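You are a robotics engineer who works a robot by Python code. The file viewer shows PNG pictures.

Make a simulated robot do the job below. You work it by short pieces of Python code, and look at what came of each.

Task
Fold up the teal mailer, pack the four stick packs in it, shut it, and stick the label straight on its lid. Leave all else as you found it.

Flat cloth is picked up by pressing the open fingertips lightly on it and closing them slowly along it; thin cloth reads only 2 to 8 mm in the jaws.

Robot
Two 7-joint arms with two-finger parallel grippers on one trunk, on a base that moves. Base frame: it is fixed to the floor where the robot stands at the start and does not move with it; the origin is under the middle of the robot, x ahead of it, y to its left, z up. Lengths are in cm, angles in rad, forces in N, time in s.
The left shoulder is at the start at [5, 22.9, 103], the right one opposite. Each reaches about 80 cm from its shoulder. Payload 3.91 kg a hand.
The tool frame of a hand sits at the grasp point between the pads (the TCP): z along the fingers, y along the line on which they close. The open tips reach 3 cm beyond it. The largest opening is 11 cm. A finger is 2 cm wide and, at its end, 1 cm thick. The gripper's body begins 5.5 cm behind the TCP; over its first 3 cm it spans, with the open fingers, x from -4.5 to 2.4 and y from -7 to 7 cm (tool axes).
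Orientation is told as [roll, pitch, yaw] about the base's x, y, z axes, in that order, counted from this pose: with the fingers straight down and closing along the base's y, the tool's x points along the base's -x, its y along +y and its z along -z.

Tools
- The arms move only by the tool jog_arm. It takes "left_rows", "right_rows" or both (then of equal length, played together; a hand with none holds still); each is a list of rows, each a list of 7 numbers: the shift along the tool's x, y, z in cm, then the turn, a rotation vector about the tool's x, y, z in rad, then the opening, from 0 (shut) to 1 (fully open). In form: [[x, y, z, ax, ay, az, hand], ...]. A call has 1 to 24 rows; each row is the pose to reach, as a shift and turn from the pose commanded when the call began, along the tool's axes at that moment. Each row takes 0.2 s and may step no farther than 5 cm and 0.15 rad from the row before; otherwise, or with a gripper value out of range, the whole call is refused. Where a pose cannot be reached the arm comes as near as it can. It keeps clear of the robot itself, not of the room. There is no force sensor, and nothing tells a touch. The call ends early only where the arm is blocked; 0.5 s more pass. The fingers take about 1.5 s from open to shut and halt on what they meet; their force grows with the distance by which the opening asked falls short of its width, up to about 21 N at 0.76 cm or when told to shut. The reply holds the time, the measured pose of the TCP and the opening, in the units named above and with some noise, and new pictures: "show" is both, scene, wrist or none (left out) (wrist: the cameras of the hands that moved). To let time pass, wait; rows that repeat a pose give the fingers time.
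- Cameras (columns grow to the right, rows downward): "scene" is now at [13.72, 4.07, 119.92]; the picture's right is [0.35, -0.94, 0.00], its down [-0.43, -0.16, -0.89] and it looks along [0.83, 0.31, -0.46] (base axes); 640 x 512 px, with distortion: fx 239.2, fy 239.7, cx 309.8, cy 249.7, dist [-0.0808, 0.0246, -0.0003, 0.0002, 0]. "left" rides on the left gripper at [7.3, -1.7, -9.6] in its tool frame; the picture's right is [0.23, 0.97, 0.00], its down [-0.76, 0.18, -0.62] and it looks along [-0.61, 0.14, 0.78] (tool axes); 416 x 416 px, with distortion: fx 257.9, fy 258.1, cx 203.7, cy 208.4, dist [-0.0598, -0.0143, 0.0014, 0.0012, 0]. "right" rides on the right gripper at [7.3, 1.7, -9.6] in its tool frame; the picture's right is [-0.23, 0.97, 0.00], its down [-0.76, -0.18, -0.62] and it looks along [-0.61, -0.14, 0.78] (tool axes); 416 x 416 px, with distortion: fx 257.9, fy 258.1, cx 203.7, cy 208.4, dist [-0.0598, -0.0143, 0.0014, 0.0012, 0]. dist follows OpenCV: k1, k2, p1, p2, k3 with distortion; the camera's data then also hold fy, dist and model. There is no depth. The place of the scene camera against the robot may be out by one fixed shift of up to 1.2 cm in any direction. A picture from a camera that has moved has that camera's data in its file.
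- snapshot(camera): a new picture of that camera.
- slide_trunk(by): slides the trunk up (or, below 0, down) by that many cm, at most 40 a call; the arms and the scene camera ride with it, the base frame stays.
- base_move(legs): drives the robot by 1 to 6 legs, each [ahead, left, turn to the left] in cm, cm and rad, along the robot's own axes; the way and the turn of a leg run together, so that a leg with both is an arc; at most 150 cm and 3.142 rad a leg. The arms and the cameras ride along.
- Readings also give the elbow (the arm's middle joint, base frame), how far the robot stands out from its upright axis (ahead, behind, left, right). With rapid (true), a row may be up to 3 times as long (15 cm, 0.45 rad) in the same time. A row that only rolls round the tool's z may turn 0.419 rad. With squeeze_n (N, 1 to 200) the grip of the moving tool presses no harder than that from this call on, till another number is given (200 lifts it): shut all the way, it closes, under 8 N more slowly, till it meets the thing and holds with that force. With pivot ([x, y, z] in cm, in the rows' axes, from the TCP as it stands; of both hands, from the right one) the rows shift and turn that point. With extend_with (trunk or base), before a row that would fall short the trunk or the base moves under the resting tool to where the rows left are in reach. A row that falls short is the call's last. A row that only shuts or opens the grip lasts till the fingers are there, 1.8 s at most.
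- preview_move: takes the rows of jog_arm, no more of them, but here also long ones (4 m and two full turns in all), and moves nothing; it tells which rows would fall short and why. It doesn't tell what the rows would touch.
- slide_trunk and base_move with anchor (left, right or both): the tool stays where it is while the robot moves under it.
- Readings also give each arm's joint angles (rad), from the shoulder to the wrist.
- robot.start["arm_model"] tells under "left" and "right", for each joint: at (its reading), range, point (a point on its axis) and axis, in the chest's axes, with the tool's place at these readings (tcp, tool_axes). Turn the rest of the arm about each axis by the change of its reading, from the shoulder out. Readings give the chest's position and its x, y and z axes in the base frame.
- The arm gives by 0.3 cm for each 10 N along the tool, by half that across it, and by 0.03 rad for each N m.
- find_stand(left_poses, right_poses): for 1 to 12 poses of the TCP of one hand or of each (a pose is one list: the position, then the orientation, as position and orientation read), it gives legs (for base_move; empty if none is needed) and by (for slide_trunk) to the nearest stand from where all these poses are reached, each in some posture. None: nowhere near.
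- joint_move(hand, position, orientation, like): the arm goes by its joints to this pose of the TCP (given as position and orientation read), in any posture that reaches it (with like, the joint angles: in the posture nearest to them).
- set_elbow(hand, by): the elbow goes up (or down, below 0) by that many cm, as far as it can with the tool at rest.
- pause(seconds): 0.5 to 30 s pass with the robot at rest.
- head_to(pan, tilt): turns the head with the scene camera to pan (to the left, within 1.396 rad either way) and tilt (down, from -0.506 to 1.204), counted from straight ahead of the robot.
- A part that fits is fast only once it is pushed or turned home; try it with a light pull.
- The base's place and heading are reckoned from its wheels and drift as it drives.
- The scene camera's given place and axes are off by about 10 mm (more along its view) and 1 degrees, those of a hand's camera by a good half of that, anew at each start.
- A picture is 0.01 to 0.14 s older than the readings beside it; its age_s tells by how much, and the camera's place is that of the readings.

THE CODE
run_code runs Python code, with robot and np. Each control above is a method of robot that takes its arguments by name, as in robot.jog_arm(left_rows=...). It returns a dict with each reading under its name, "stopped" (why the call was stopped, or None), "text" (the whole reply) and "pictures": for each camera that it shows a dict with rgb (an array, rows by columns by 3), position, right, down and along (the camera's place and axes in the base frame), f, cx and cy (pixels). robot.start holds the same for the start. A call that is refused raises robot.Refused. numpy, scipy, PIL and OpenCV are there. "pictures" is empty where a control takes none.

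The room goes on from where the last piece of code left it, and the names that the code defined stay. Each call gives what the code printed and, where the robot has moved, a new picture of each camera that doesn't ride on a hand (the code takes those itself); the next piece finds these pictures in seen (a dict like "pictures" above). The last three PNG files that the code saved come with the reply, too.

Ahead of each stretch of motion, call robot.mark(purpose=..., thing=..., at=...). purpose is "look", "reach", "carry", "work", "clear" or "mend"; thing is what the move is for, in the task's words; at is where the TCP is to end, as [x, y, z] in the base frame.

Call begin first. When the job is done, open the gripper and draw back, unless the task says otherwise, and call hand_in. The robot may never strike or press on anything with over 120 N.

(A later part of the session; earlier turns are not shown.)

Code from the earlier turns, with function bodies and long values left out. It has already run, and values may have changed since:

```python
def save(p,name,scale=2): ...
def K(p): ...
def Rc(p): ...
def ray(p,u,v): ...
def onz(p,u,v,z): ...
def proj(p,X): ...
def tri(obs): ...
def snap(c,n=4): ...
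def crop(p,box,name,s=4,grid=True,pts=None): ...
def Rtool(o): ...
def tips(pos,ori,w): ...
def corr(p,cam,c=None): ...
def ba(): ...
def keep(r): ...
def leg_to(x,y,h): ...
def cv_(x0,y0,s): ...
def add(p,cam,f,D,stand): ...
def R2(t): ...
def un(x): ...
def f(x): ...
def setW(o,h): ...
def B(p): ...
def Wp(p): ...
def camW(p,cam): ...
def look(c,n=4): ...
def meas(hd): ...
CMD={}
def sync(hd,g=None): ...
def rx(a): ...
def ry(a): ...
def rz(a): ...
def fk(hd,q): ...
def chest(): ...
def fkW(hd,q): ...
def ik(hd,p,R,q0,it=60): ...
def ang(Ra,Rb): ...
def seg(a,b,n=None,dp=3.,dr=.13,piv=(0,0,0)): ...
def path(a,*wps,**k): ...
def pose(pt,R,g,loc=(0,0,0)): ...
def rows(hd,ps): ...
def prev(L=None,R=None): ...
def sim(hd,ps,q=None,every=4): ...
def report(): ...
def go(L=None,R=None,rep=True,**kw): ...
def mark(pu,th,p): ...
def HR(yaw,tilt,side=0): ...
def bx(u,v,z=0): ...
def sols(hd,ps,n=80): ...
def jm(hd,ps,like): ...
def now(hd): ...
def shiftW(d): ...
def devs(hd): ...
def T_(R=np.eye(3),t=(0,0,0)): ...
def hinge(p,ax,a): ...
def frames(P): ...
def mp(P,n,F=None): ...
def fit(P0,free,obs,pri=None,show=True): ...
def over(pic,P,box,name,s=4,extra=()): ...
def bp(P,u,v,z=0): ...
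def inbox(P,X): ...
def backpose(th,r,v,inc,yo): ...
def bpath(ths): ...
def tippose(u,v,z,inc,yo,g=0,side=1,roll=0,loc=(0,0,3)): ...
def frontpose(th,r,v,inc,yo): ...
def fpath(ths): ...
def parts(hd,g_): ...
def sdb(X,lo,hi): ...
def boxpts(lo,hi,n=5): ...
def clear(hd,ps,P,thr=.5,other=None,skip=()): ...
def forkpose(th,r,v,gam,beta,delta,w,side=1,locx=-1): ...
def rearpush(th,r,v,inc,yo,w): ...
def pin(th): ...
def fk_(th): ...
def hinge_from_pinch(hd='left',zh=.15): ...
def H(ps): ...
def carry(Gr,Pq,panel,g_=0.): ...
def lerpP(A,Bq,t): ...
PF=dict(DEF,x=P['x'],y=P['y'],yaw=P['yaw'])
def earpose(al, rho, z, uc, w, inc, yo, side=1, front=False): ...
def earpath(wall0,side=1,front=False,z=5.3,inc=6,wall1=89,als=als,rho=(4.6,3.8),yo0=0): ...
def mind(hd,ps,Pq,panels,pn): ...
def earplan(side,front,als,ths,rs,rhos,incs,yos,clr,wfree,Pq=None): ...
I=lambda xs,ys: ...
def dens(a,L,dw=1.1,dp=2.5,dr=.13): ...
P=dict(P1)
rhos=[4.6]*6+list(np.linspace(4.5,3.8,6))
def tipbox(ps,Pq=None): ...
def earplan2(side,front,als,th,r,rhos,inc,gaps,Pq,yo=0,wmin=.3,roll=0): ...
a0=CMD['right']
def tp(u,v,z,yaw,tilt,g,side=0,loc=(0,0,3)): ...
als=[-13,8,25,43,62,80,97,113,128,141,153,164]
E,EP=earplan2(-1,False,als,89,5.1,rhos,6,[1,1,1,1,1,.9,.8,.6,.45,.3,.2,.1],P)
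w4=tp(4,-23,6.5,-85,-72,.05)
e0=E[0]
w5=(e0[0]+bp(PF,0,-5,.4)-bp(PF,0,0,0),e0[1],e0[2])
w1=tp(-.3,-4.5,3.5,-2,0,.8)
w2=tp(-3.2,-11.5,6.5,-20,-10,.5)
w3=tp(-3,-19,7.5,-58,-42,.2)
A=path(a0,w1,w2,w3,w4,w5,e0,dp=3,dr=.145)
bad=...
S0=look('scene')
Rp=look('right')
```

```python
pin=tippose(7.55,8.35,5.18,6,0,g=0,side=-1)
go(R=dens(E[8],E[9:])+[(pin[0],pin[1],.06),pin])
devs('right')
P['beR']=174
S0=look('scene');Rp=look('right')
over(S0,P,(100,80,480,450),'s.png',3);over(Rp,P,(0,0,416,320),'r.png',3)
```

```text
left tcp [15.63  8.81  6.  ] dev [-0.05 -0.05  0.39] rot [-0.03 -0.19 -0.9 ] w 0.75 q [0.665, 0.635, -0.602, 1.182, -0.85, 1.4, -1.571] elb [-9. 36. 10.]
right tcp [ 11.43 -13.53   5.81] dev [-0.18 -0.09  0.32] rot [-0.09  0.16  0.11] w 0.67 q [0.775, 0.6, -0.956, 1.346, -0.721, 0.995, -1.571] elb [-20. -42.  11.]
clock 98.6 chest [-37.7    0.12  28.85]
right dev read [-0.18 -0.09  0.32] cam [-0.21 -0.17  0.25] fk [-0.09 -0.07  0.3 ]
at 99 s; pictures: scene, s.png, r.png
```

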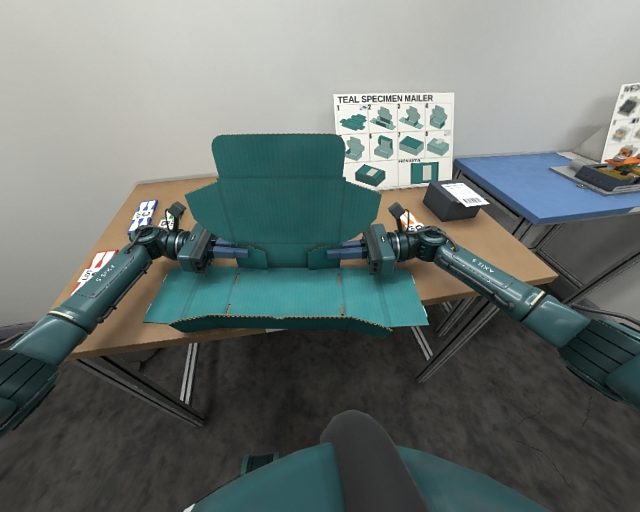

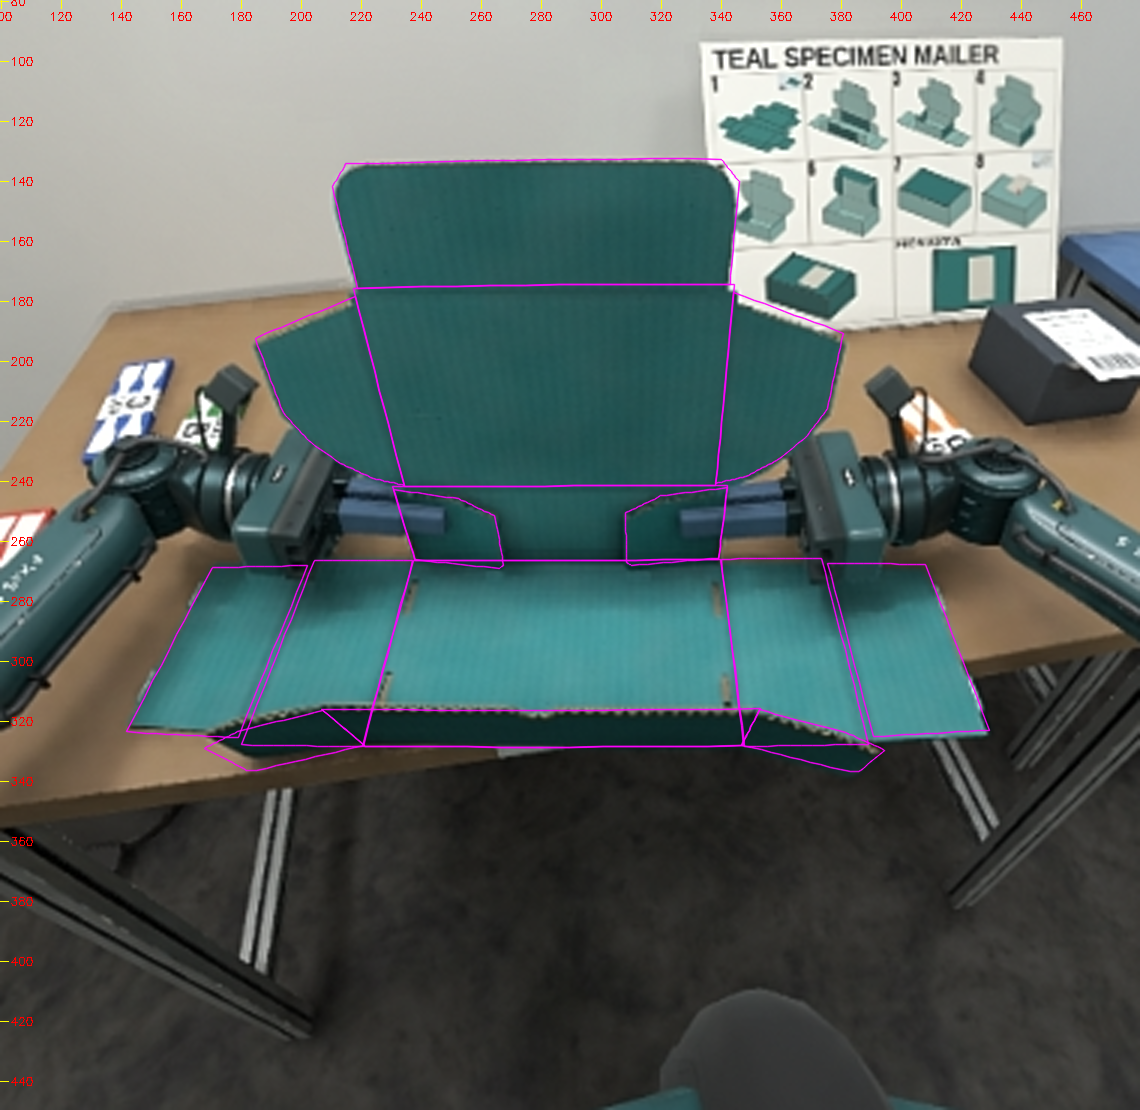

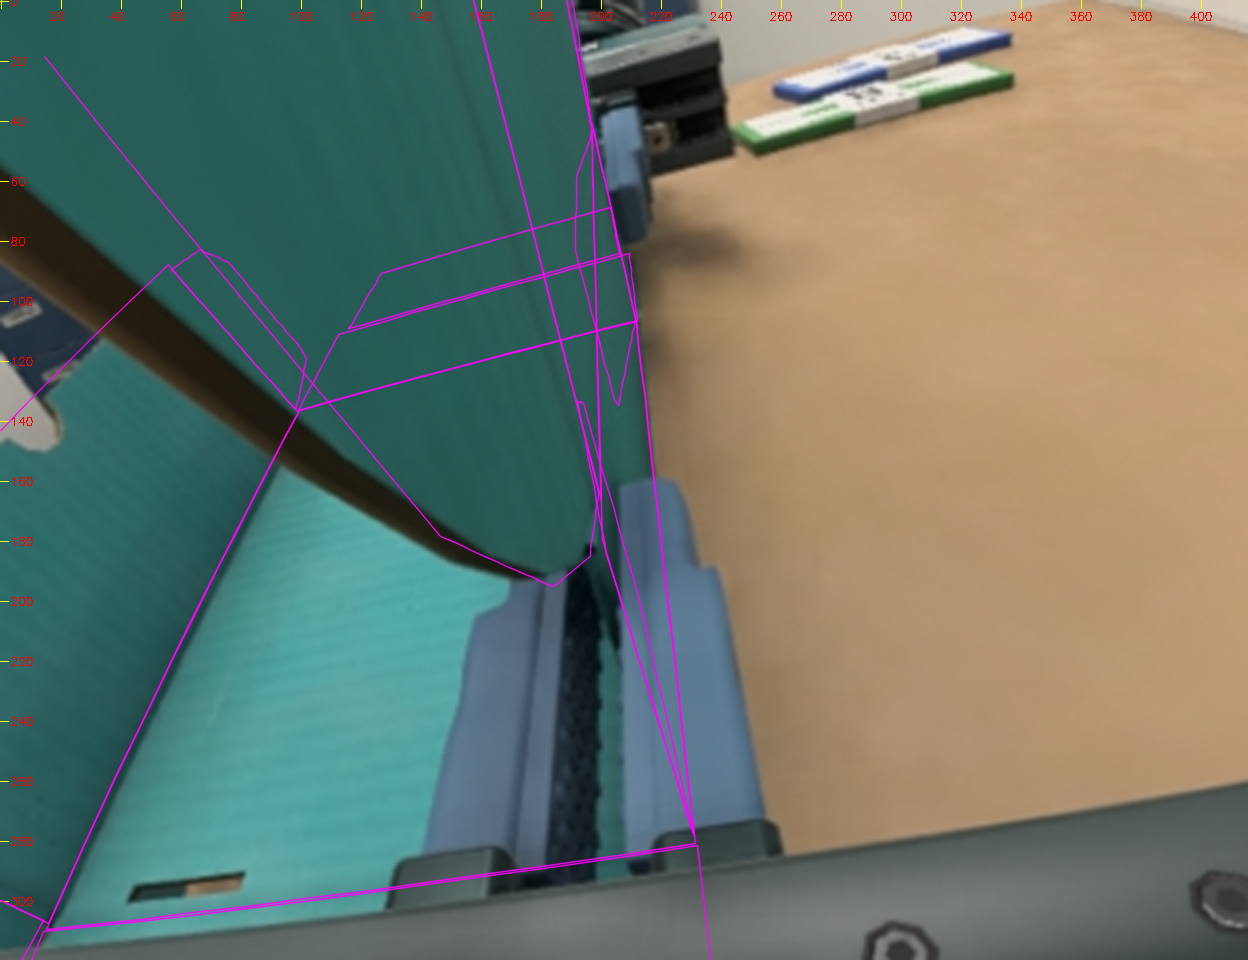

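```python
def earplan2(side,front,als,th,r,rhos,inc,gaps,Pq,yo=0,wmin=.3,lean=0):
    hd='left' if side>0 else 'right';S='L' if side>0 else 'R';wall='front' if front else 'back';ear=('fe' if front else 'be')+S
    sg=-1 if front else 1;ys=sg*side;out=[];Ps=[]
    n=len(als);bc=lambda x:np.broadcast_to(x,(n,))
    for al,th_,r_,rho,inc_,gp,yo_,le in zip(als,bc(th),bc(r),bc(rhos),bc(inc),bc(gaps),bc(yo),bc(lean)):
        q_=dict(Pq,**{wall:th_,ear:al});F=frames(q_);M=F[ear];X=(M@[sg*(7.8+r_),side*(11.8+rho),-.27,1])[:3];N=M[:3,2]
        R=rz(Pq['yaw'])@ry(le)@HR(side*(90+yo_),-(90-inc_))
        cen=X-N*(abs(N@R[:,0])*.9+abs(N@R[:,1])*.45)
        Xw=(F[wall]@[sg*(7.8+r_),side*11,-.15-gp,1])[:3];Nw=F[wall][:3,2]
        d=-ys*R[:,1]
        w=max(wmin,((Xw-cen)@Nw)/(d@Nw)-.5)
        out.append(pose(cen+d*(w/2+.5),R,w/11,(0,0,3)));Ps.append(q_)
    return out,Ps
P.update(front=80,feR=-13,beR=92)
alsF=[-26,-8,10,27,44,62,80,97,113,128,141,153,164]
rhoF=[4.6]*7+list(np.linspace(4.5,3.8,6))
EF,EFP=earplan2(-1,True,alsF,80,np.linspace(4.0,4.3,13),rhoF,20,[1]*6+[.9,.8,.6,.45,.3,.2,.1],P,lean=-10)
for e,q_ in zip(EF,EFP):
    print(q_['feR'],tipbox(e).round(2),'w %.1f'%(e[2]*11),clear('right',e,q_,.6,other=CMD['left']))
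f0=EF[0]
def shb(ps,du=0,dv=0,dz=0,g=None): return (ps[0]+bp(PF,du,dv,dz)-bp(PF,0,0,0),ps[1],ps[2] if g is None else g)
rel=[E[10],E[8],shb(E[6],0,-.5)]
x1=tippose(4.5,16,5.4,7,0,g=.4,side=-1); x2=tippose(-4,21.5,5.4,13,0,g=.15,side=-1); x3=shb(f0,1,-5.2,.8)
A=dens(pin,rel)+path(rel[-1],x1,x2,x3,dp=3.2)
for i,a in enumerate(A): print(i,tipbox(a).round(1),'%.1f'%(a[2]*11),clear('right',a,P,.9,other=CMD['left']))
sim('right',A+seg(x3,f0)+EF)
```

```text
-26 [-11.84 -15.58   3.4 ] w 0.3 tip+/feR -0.5, fing+/feR -0.2, tip-/feR 0.2, fing-/feR 0.2
-8 [-10.51 -16.25   3.66] w 0.3 tip+/feR -0.3, fing+/feR -0.4
10 [ -9.29 -16.46   3.9 ] w 0.7 tip+/feR 0.1, fing+/feR -0.0
27 [ -8.65 -16.27   4.04] w 2.0 tip+/feR 0.1
44 [ -8.04 -15.67   4.17] w 3.3 tip+/feR 0.0
62 [ -7.5  -14.62   4.29] w 4.4 tip+/feR 0.1
80 [ -7.11 -13.24   4.39] w 5.0 tip+/feR 0.1
97 [ -7.   -11.88   4.43] w 5.0 tip+/feR 0.1
113 [ -7.03 -10.77   4.45] w 4.5 tip-/front 0.5, tip+/feR 0.1
128 [-7.2  -9.82  4.45] w 3.9 tip-/front 0.4, fing-/front 0.5, tip+/feR 0.2, tip-/feR 0.6
141 [-7.43 -9.14  4.43] w 3.1 tip-/front 0.2, fing-/front 0.2, tip+/feR 0.2, tip-/feR 0.4, fing-/feR 0.4
153 [-7.72 -8.66  4.4 ] w 2.4 tip-/front 0.1, fing-/front 0.1, tip+/feR 0.1, tip-/feR 0.4, fing-/feR 0.3
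164 [-8.03 -8.36  4.38] w 1.6 tip-/front 0.0, fing-/front 0.0, tip+/feR 0.1, tip-/feR 0.4, fing-/feR 0.2
0 [ 7.4 -8.4  5.1] 0.8 tip+/back -0.3, fing+/back -0.3, tip-/back 0.8, fing-/back 0.9, tip+/beR 0.5, fing+/beR -0.2, tip-/beR 0.4, fing-/beR -0.8, cam/dustR 0.8
1 [ 7.3 -8.5  5.1] 1.5 tip+/back -0.1, fing+/back -0.1, tip+/beR 0.4, fing+/beR 0.0, tip-/beR 0.3, fing-/beR -0.6
2 [ 7.1 -8.6  5.2] 2.3 tip+/back 0.1, fing+/back 0.1, tip+/beR 0.4, fing+/beR 0.2, tip-/beR 0.2, fing-/beR -0.5
3 [ 6.8 -9.1  5.2] 3.0 tip+/back 0.3, fing+/back 0.3, tip+/beR 0.4, fing+/beR 0.4, tip-/beR -0.3, fing-/beR -0.1
4 [ 6.6 -9.7  5.2] 3.8 tip+/back 0.4, fing+/back 0.6, tip+/beR 0.5, fing+/beR 0.6, tip-/beR -0.6, fing-/beR 0.5
5 [  6.5 -10.9   5.2] 4.4 tip+/back 0.6, tip+/beR 0.7, tip-/beR -0.5
6 [  6.4 -12.2   5.2] 5.0 tip+/back 0.8, tip+/beR 0.9, tip-/beR 0.2
7 [  5.4 -14.1   5.2] 4.7 
8 [  4.5 -16.    5.2] 4.4 
9 [  2.4 -17.4   5.2] 3.7 
10 [  0.2 -18.7   5.2] 3.0 
11 [ -1.9 -20.1   5.2] 2.3 
12 [ -4.  -21.5   5.2] 1.7 
13 [ -6.3 -21.3   4.9] 1.2 
14 [ -8.6 -21.    4.5] 0.8 
15 [-10.8 -20.8   4.2] 0.3 
0 err 0.000 [ 0.77  0.6  -0.96  1.35 -0.72  0.99 -1.58] elb [-20. -42.  11.] wr [  8. -32.   8.]
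4 err 0.000 [ 0.75  0.64 -0.94  1.39 -0.71  0.99 -1.58] elb [-21. -43.  11.] wr [  7. -33.   8.]
8 err 0.000 [ 0.68  0.8  -0.89  1.46 -0.65  1.07 -1.61] elb [-25. -47.  12.] wr [  4. -39.   8.]
12 err 0.000 [ 0.48  1.14 -0.83  1.8  -0.59  0.99 -1.65] elb [-33. -52.  17.] wr [ -5. -43.  10.]
16 err 0.000 [ 0.32  1.31 -0.85  2.16 -0.74  0.65 -1.74] elb [-37. -53.  20.] wr [-13. -37.  11.]
20 err 0.000 [ 0.41  1.21 -0.89  2.12 -0.84  0.66 -1.62] elb [-35. -52.  18.] wr [-11. -36.  12.]
24 err 0.000 [ 0.54  1.09 -0.96  2.08 -0.98  0.65 -1.45] elb [-32. -51.  16.] wr [ -8. -33.  12.]
28 err 0.000 [ 0.62  0.99 -1.07  2.1  -1.16  0.57 -1.27] elb [-29. -50.  15.] wr [ -8. -29.  12.]
30 err 0.000 [ 0.63  0.98 -1.09  2.12 -1.2   0.55 -1.23] elb [-29. -50.  14.] wr [ -8. -28.  12.]
at 99 s; pictures: none, as the robot has not moved
```

```python
mark('reach','front right ear of the teal mailer',f0[0])
go(R=A)
S0=look('scene');Rp=look('right')
over(S0,P,(100,80,480,450),'s.png',3);over(Rp,P,(0,0,416,320),'r.png',3)
```

```text
left tcp [15.69  8.8   5.99] dev [ 0.   -0.06  0.38] rot [-0.08 -0.14 -0.61] w 0.75 q [0.663, 0.635, -0.602, 1.182, -0.85, 1.396, -1.569] elb [-9. 36. 10.]
right tcp [ -9.07 -22.03   5.7 ] dev [-0.27  0.27  0.29] rot [-0.26  0.04 -0.2 ] w 0.23 q [0.29, 1.381, -0.81, 2.14, -0.621, 0.702, -1.838] elb [-38. -54.  22.]
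clock 102.6 chest [-37.73   0.09  28.91]
at 103 s; pictures: scene, s.png, r.png
```

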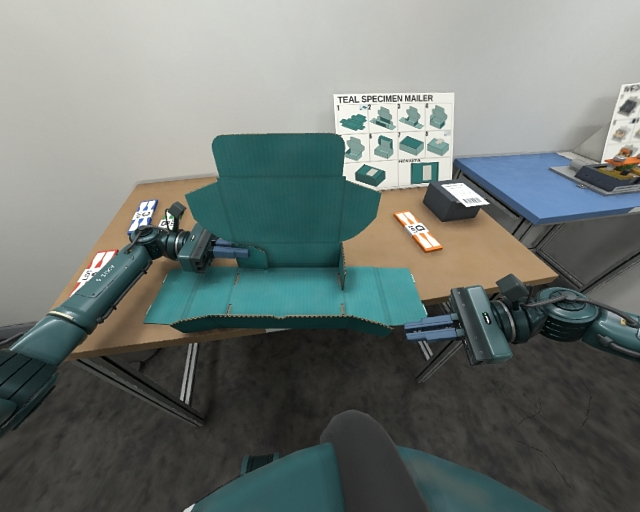

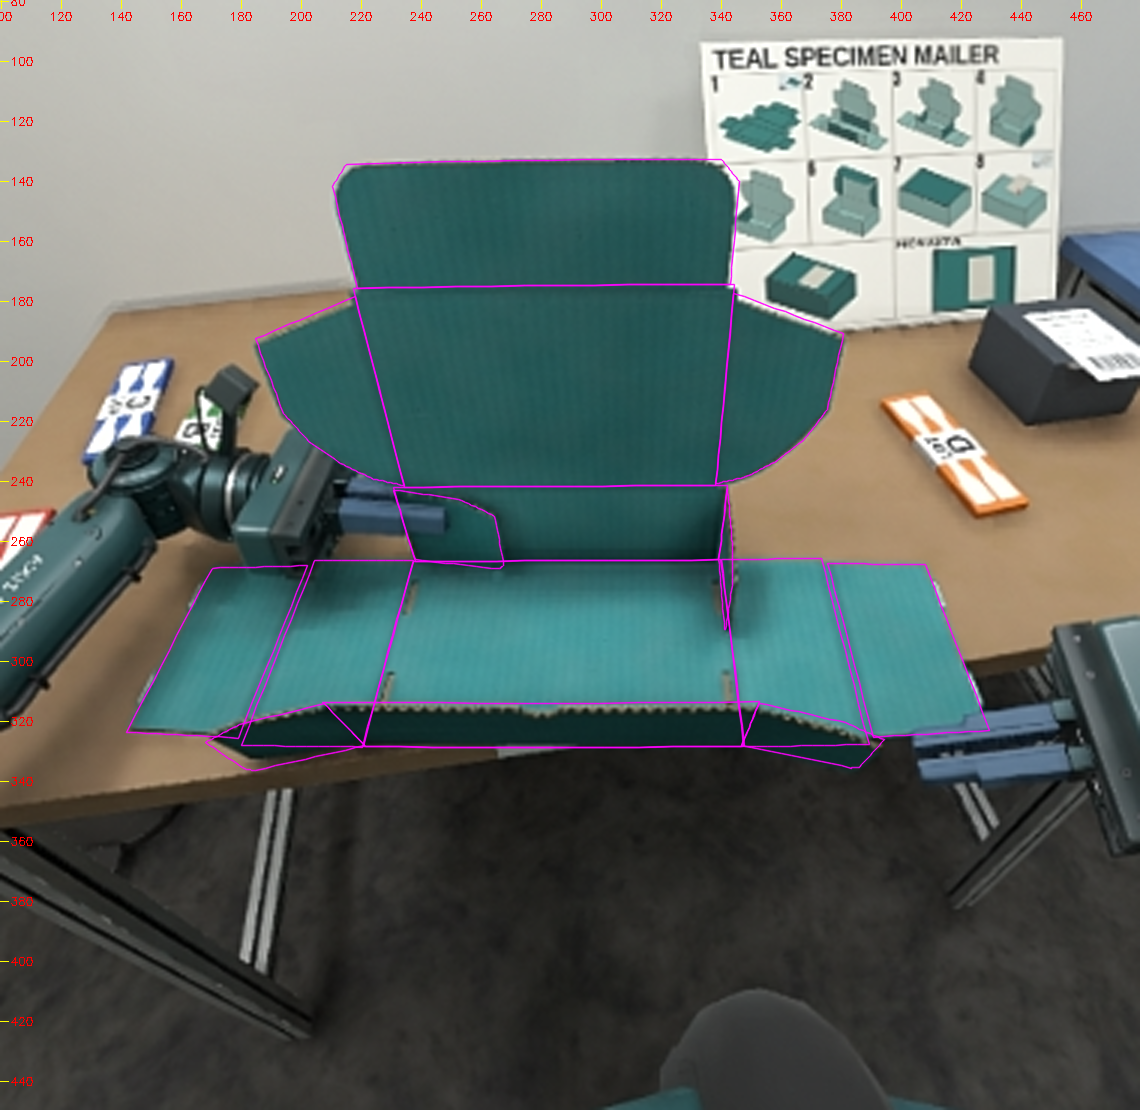

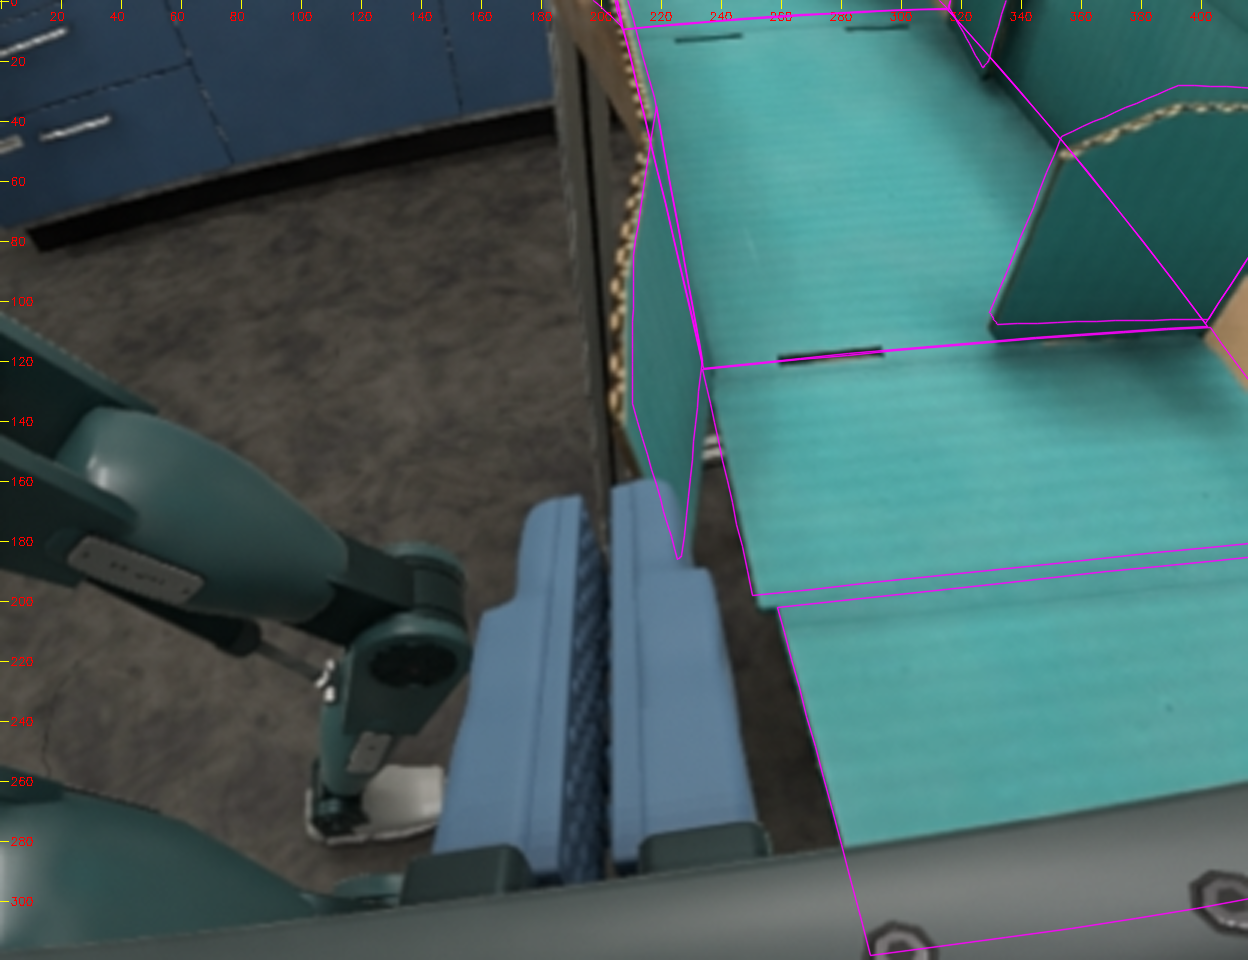

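```python
P.update(front=78,feR=-14,beR=90)
EF,EFP=earplan2(-1,True,alsF,[78]*3+[79]*4+[80]*6,np.linspace(4.0,4.3,13),rhoF,20,[1]*6+[.9,.8,.6,.45,.3,.2,.1],P,lean=-10)
f0=shb(EF[0],-.2,-.7,0)
A=[shb(f0,-.2,-3.3,.4),f0]
for i,a in enumerate(path(CMD['right'],*A,dp=.8)): print(i,tipbox(a).round(1),clear('right',a,P,.9))
mark('work','fold front right ear of the teal mailer',EF[-1][0])
go(R=path(CMD['right'],*A)+dens(f0,EF[1:10]))
P.update(feR=126,front=80)
S0=look('scene');Rp=look('right')
over(S0,P,(100,80,480,450),'s.png',3);over(Rp,P,(0,0,416,320),'r.png',3)
```

```text
0 [-11.3 -20.4   4. ] 
1 [-11.8 -20.    3.9] tip+/feR 0.8
2 [-12.3 -19.6   3.7] tip+/feR 0.7
3 [-12.3 -18.9   3.6] tip+/feR 0.5
4 [-12.3 -18.3   3.5] tip+/feR 0.5
5 [-12.2 -17.6   3.4] tip+/feR 0.5
6 [-12.2 -17.    3.4] tip+/feR 0.4, fing+/feR 0.4
7 [-12.1 -16.3   3.3] tip+/feR 0.4, fing+/feR -0.1
left tcp [15.7   8.79  5.98] dev [ 0.02 -0.07  0.37] rot [-0.09 -0.19 -0.56] w 0.73 q [0.663, 0.634, -0.602, 1.182, -0.85, 1.396, -1.571] elb [-9. 36. 10.]
right tcp [ -3.47 -12.03   5.78] dev [-0.15  0.11  0.12] rot [-0.35  0.16 -0.11] w 3.98 q [0.635, 1.014, -1.073, 2.101, -1.126, 0.578, -1.292] elb [-29. -50.  15.]
clock 106.4 chest [-37.73   0.09  28.93]
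at 106 s; pictures: scene, s.png, r.png
```

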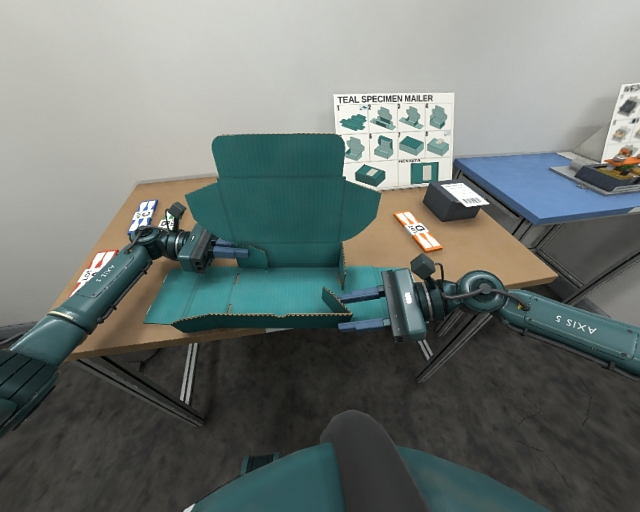

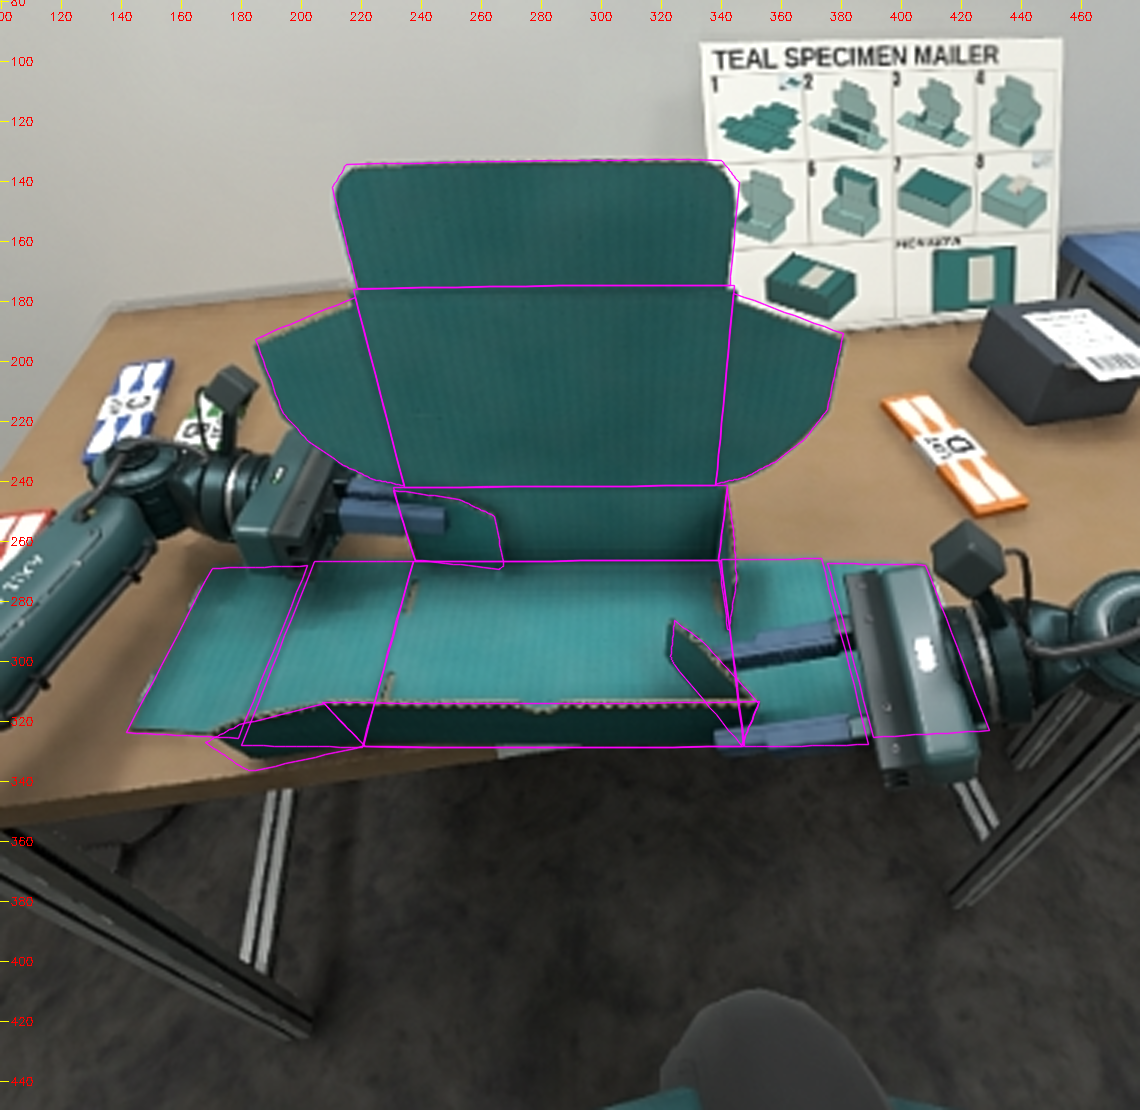

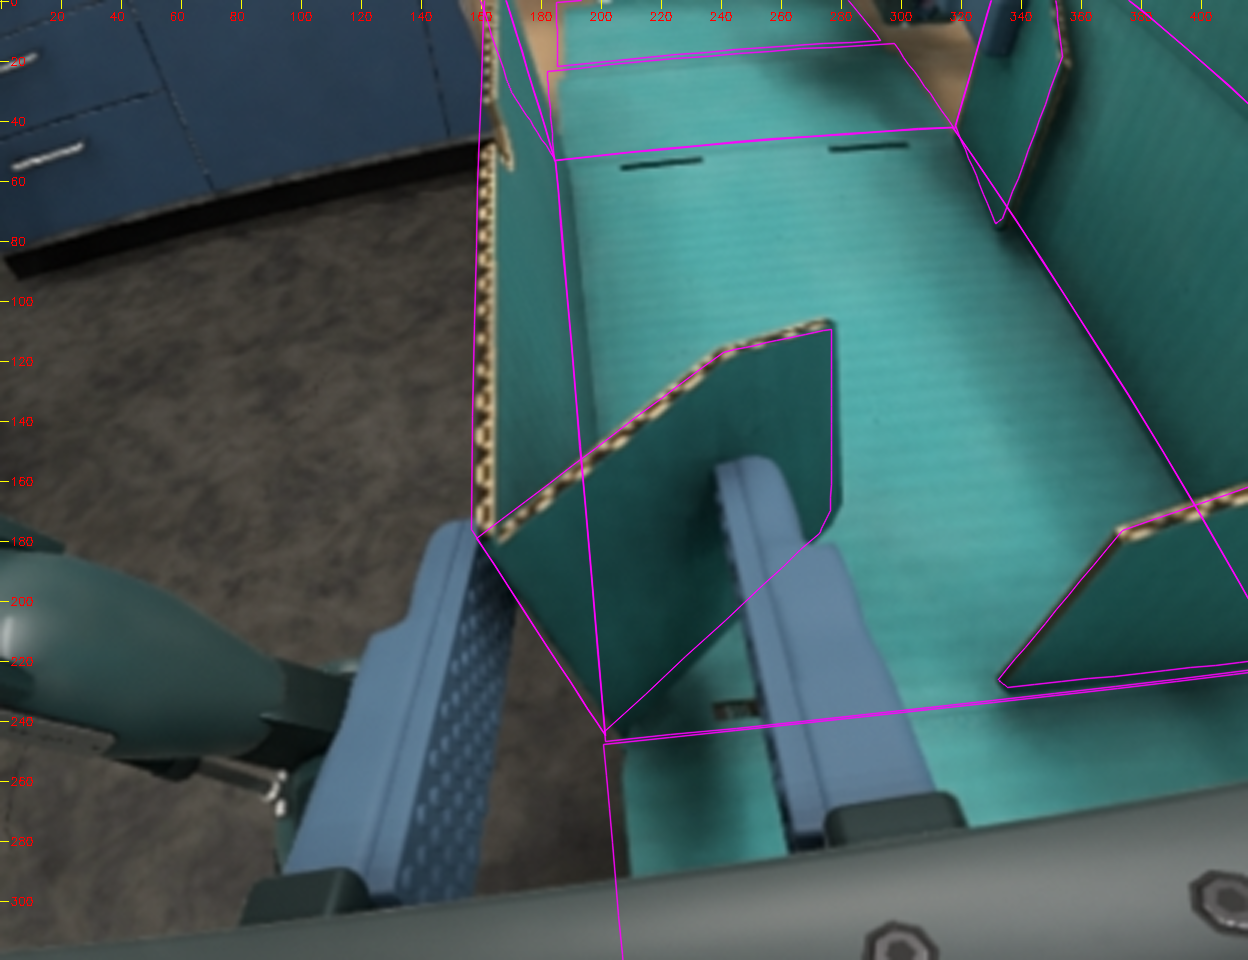

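```python
pinF=pose(bp(PF,-8.25,-8.35,4.35),EF[-1][1],0,(0,0,3))
A1=dens(EF[9],EF[10:])+[(pinF[0],pinF[1],.06),pinF]
def wingR(side,inc,t,yo=20,Pq=None):
    Pq=Pq or PF
    return HR(side*(90+yo)+Pq['yaw'],-(90-inc))@rz(side*(90+yo)*t)
def wp(side,u,v,z,inc,t,g=0,yo=20): return pose(bp(PF,u,side*v,z),wingR(side,inc,t,yo),g,(0,0,3))
print((wingR(-1,90,1)-HR(PF['yaw'],0)).round(3))
rel=[EF[11],EF[9],shb(EF[7],0,-.6)]
y1=wp(-1,-8.8,16,4.2,21,0,.3,5); y2=wp(-1,-11,22,1.5,24,0,.05,14); y3=wp(-1,-10.5,26,-2.9,25,0,0); y4=wp(-1,-5.3,26,-2.9,25,0,0)
A2=dens(pinF,rel)+path(rel[-1],y1,y2,y3,dp=3)
A3=seg(y3,y4,3)
Pq=dict(P,feR=90,front=80)
for i,a in enumerate(A2+A3): print(i,tipbox(a).round(1),'%.1f'%(a[2]*11),clear('right',a,Pq,1.))
WG=[(-5.3,25.2,1.5,25,0.02),(-4.7,23.6,5.7,30,.1),(-3.8,21.3,8.1,38,.25),(-2.8,18.7,9.8,48,.42),(-1.8,15.9,11,60,.6),(-1,13.2,11.4,72,.78),(-.5,10.9,11.5,82,.92),(-.3,8.8,10.5,90,1)]
WGp=[wp(-1,*w) for w in WG]
for a,(ph,ta) in zip(WGp,[(15,0),(30,0),(45,0),(60,0),(75,0),(88,0),(90,30),(90,60)]):
    print(ph,ta,clear('right',a,dict(Pq,rootR=ph,t1R=ta/2,t2R=ta/2),1.,other=CMD['left']))
sim('right',A1+A2+A3+path(y4,*WGp),every=3)
```

```text
[[ 0.  0.  0.]
 [ 0. -0.  0.]
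 [ 0.  0.  0.]]
0 [-8.1 -8.5  4.2] 0.8 tip+/front 0.8, fing+/front 0.8, tip-/front -0.3, fing-/front -0.3, tip+/feR 0.4, fing+/feR -0.8, tip-/feR 0.4, fing-/feR -0.2
1 [-7.9 -8.6  4.3] 1.6 tip-/front -0.1, fing-/front -0.1, tip+/feR 0.3, fing+/feR -0.8, tip-/feR 0.3, fing-/feR 0.0
2 [-7.7 -8.7  4.4] 2.4 tip-/front 0.1, fing-/front 0.1, tip+/feR 0.2, fing+/feR -0.7, tip-/feR 0.4, fing-/feR 0.2
3 [-7.5 -9.2  4.4] 3.1 tip-/front 0.3, fing-/front 0.3, tip+/feR -0.3, fing+/feR -0.4, tip-/feR 0.4, fing-/feR 0.4
4 [-7.2 -9.8  4.4] 3.9 tip-/front 0.4, fing-/front 0.5, tip+/feR -0.5, fing+/feR 0.2, tip-/feR 0.5, fing-/feR 0.5
5 [ -7.1 -11.2   4.4] 4.5 tip-/front 0.6, tip+/feR -0.6, tip-/feR 0.7
6 [ -7.  -12.5   4.4] 5.0 tip-/front 0.8, tip+/feR 0.2, tip-/feR 0.9
7 [ -7.9 -14.2   4.2] 4.1 
8 [ -8.8 -16.    4. ] 3.3 
9 [ -9.5 -18.    3.1] 2.4 
10 [-10.3 -20.    2.2] 1.5 
11 [-11.  -22.    1.3] 0.5 
12 [-10.7 -24.   -0.9] 0.3 
13 [-10.5 -26.   -3.1] 0.0 
14 [ -8.8 -26.   -3.1] 0.0 
15 [ -7.  -26.   -3.1] 0.0 tip+/t2R 0.9, fing+/t2R 0.9
16 [ -5.3 -26.   -3.1] 0.0 tip+/t2R 0.9, fing+/t2R 0.8, tip-/t2R 0.9, fing-/t2R 0.6
15 0 tip+/t2R 0.5, fing+/t2R 0.4, tip-/t2R 0.5, fing-/t2R 0.3
30 0 tip+/t2R -0.2, fing+/t2R -0.2, tip-/t2R -0.2, fing-/t2R -0.2
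45 0 tip+/t2R -0.2, fing+/t2R -0.2, tip-/t2R -0.1, fing-/t2R 0.1
60 0 tip+/t2R -0.2, fing+/t2R -0.2, tip-/t2R 0.0, fing-/t2R 0.5
75 0 tip+/t2R -0.4, fing+/t2R -0.1, tip-/t2R 0.2, fing-/t2R 0.8
88 0 tip+/t2R -0.4, fing+/t2R -0.3, tip-/t2R 0.3, fing-/t2R 0.9
90 30 tip+/t2R -0.2, fing+/t2R 0.9, tip-/t2R 0.4
90 60 tip+/t2R -0.2, tip-/t2R 0.2
0 err 0.000 [ 0.64  1.   -1.09  2.1  -1.15  0.56 -1.28] elb [-29. -50.  15.] wr [ -8. -29.  12.]
3 err 0.000 [ 0.64  0.99 -1.11  2.12 -1.19  0.53 -1.24] elb [-29. -50.  15.] wr [ -8. -28.  12.]
6 err 0.000 [ 0.64  0.99 -1.11  2.11 -1.18  0.54 -1.25] elb [-29. -50.  15.] wr [ -8. -28.  12.]
9 err 0.000 [ 0.63  1.01 -1.07  2.09 -1.11  0.58 -1.31] elb [-29. -50.  15.] wr [ -8. -30.  12.]
12 err 0.000 [ 0.54  1.14 -0.99  2.11 -0.95  0.62 -1.39] elb [-33. -52.  17.] wr [ -9. -34.  12.]
15 err 0.000 [ 0.32  1.37 -0.92  2.18 -0.72  0.51 -1.56] elb [-38. -54.  22.] wr [-15. -38.  11.]
18 err 0.000 [ 0.05  1.47 -0.85  2.08 -0.3   0.44 -2.07] elb [-40. -54.  24.] wr [-19. -42.   6.]
21 err 0.000 [ 0.26  1.34 -0.9   1.95 -0.56  0.52 -1.76] elb [-38. -53.  21.] wr [-14. -43.   6.]
24 err 0.000 [ 0.43  1.43 -0.91  2.12 -0.78  0.49 -1.48] elb [-38. -54.  24.] wr [-13. -41.  14.]
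27 err 0.000 [ 0.67  1.37 -0.93  2.22 -1.27  0.64 -1.11] elb [-36. -54.  24.] wr [-11. -38.  20.]
30 err 0.000 [ 0.86  1.2  -0.93  2.23 -1.54  0.93 -1.03] elb [-31. -53.  22.] wr [ -8. -33.  25.]
33 err 0.000 [ 1.04  1.   -0.98  2.19 -1.64  1.21 -1.11] elb [-25. -51.  21.] wr [ -5. -29.  28.]
36 err 0.000 [ 1.18  0.83 -1.05  2.11 -1.68  1.42 -1.25] elb [-19. -48.  21.] wr [ -3. -24.  31.]
39 err 0.000 [ 1.3   0.66 -1.14  2.   -1.68  1.58 -1.42] elb [-15. -45.  23.] wr [ -1. -20.  32.]
42 err 0.000 [ 1.41  0.48 -1.24  1.85 -1.66  1.72 -1.64] elb [-11. -40.  25.] wr [  2. -14.  33.]
44 err 0.000 [ 1.47  0.33 -1.33  1.71 -1.64  1.79 -1.77] elb [ -8. -36.  26.] wr [  4. -10.  32.]
at 106 s; pictures: none, as the robot has not moved
```

```python
go(R=A1)
mark('reach','right side wall of the teal mailer',y4[0])
go(R=A2+A3)
P.update(feR=90,front=80)
S0=look('scene');Rp=look('right')
over(S0,P,(100,80,480,450),'s.png',3);over(Rp,P,(0,0,416,320),'r.png',3)
```

```text
left tcp [15.68  8.79  5.98] dev [-0.01 -0.07  0.37] rot [-0.03 -0.18 -0.84] w 0.74 q [0.665, 0.634, -0.602, 1.18, -0.852, 1.398, -1.571] elb [-10.  36.  10.]
right tcp [ -4.17 -10.72   5.62] dev [-0.08 -0.21  0.26] rot [ 0.07 -0.07 -0.85] w 0.69 q [0.642, 0.997, -1.117, 2.135, -1.21, 0.515, -1.222] elb [-29. -50.  15.]
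clock 107.9 chest [-37.74   0.1   28.94]
left tcp [15.69  8.78  5.98] dev [ 0.01 -0.08  0.37] rot [ 0.08 -0.2  -0.79] w 0.73 q [0.665, 0.634, -0.602, 1.182, -0.852, 1.396, -1.571] elb [-9. 37. 10.]
right tcp [ -5.15 -28.16  -1.66] dev [-0.21 -0.15 -0.03] rot [-0.1   0.23 -0.14] w 0.0 q [0.246, 1.346, -0.885, 1.957, -0.562, 0.515, -1.752] elb [-38. -53.  21.]
clock 112.1 chest [-37.73   0.09  28.93]
at 112 s; pictures: scene, s.png, r.png
```

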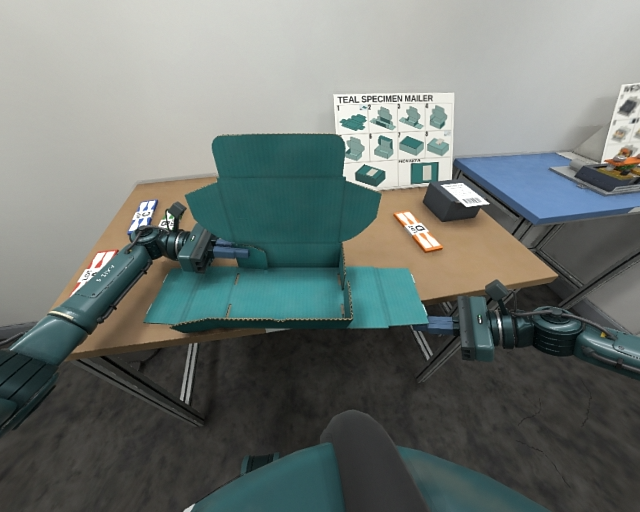

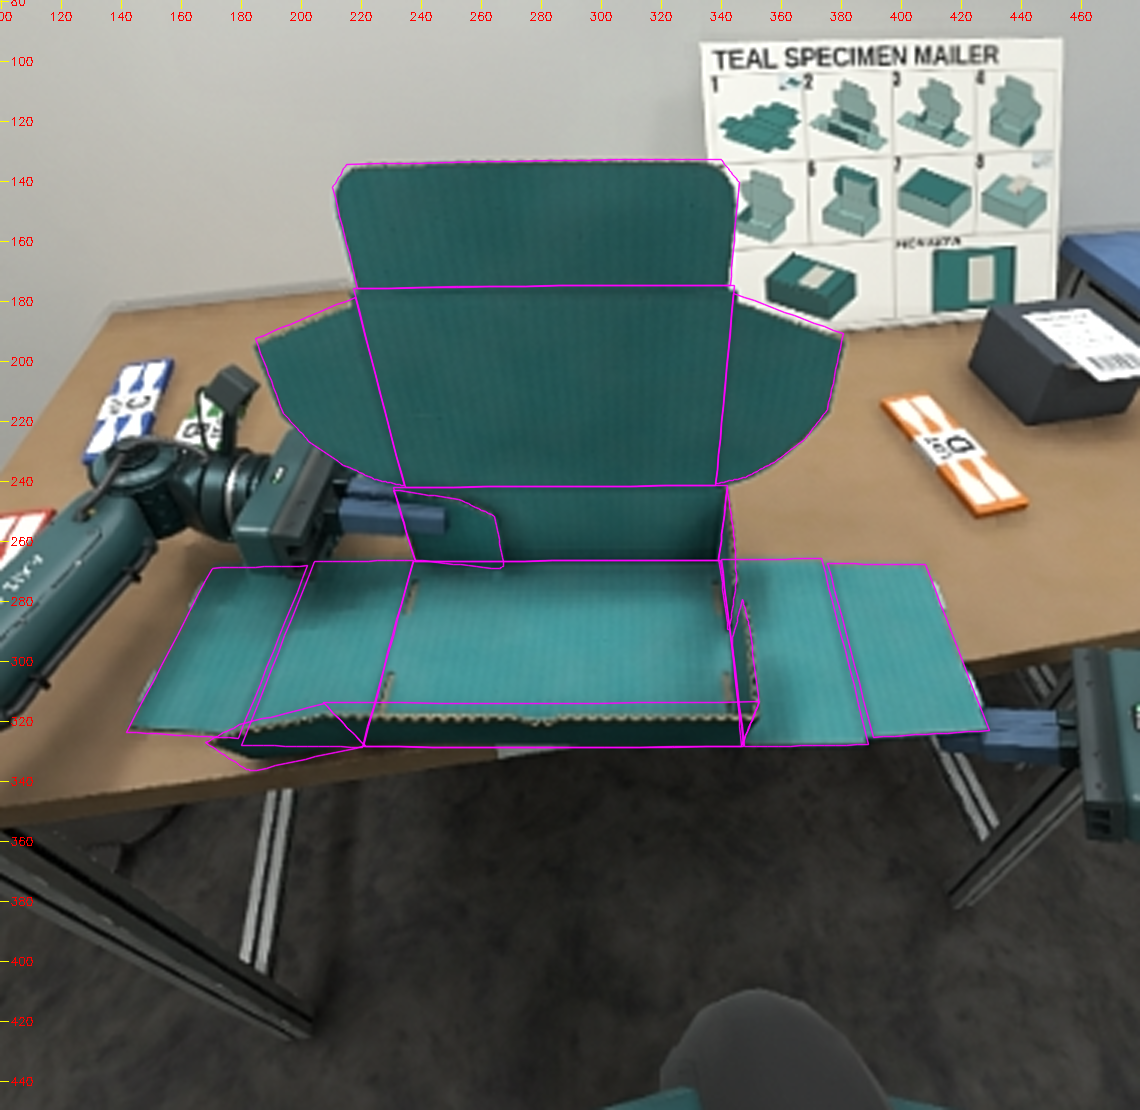

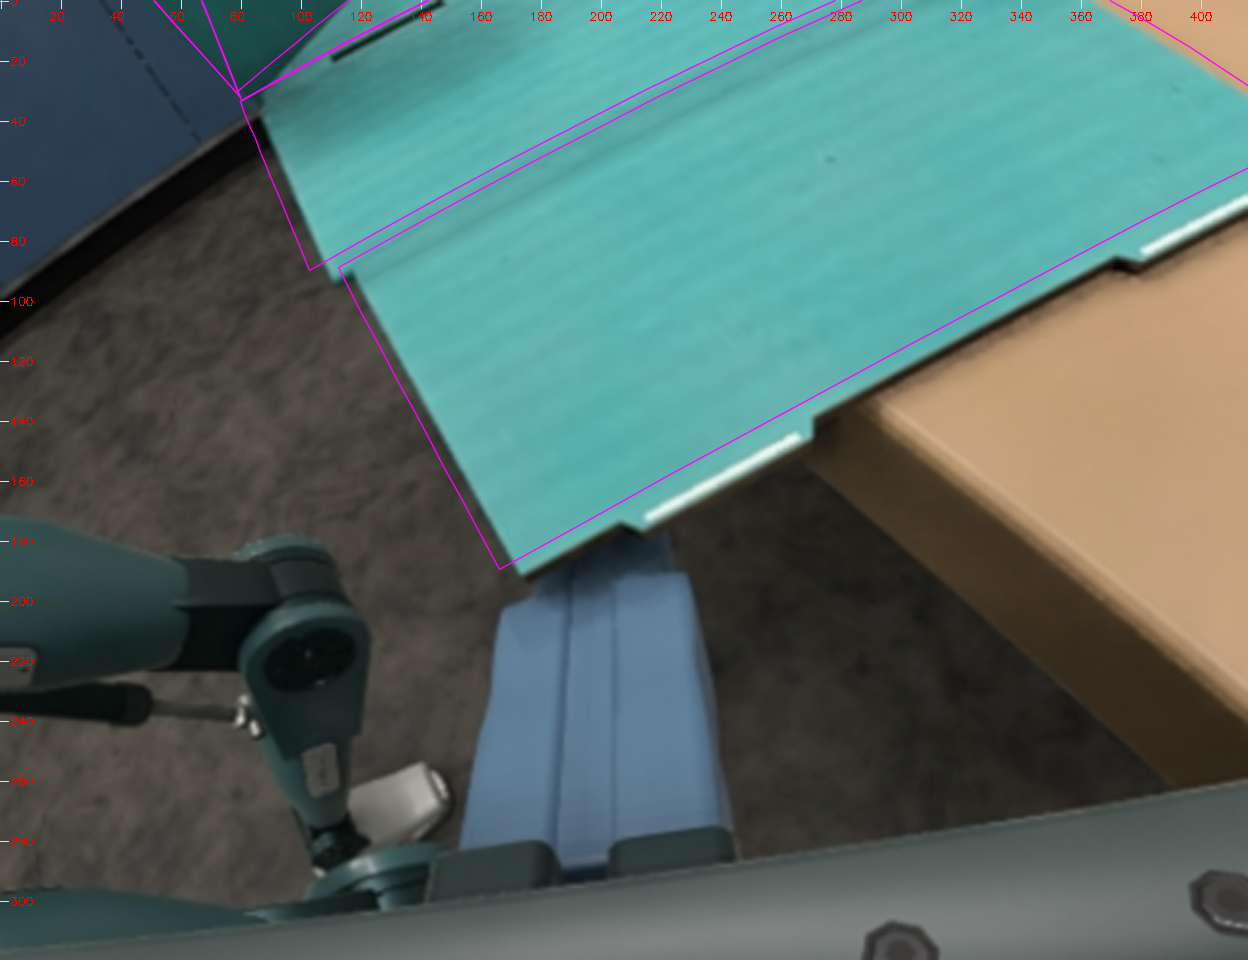

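```python
P.update(front=75,feR=90,feL=-10)
mark('work','fold right side wall of the teal mailer up',WGp[3][0])
go(R=path(y4,*WGp[:4],dp=2.5))
P.update(rootR=58,t1R=3,t2R=3)
S0=look('scene');Rp=look('right')
over(S0,P,(100,80,480,450),'s.png',3);over(Rp,P,(0,0,416,320),'r.png',3)
```

```text
left tcp [15.75  8.74  5.94] dev [ 0.06 -0.12  0.33] rot [ 0.02 -0.24 -0.44] w 0.73 q [0.661, 0.634, -0.602, 1.18, -0.85, 1.395, -1.574] elb [-9. 36. 10.]
right tcp [ -1.03 -20.75  12.12] dev [-0.17 -0.12  0.09] rot [-0.34 -0.03 -0.14] w 0.0 q [0.918, 1.129, -0.929, 2.236, -1.602, 1.049, -1.04] elb [-28. -52.  21.]
clock 114.6 chest [-37.67  -0.05  29.02]
at 115 s; pictures: scene, s.png, r.png
```

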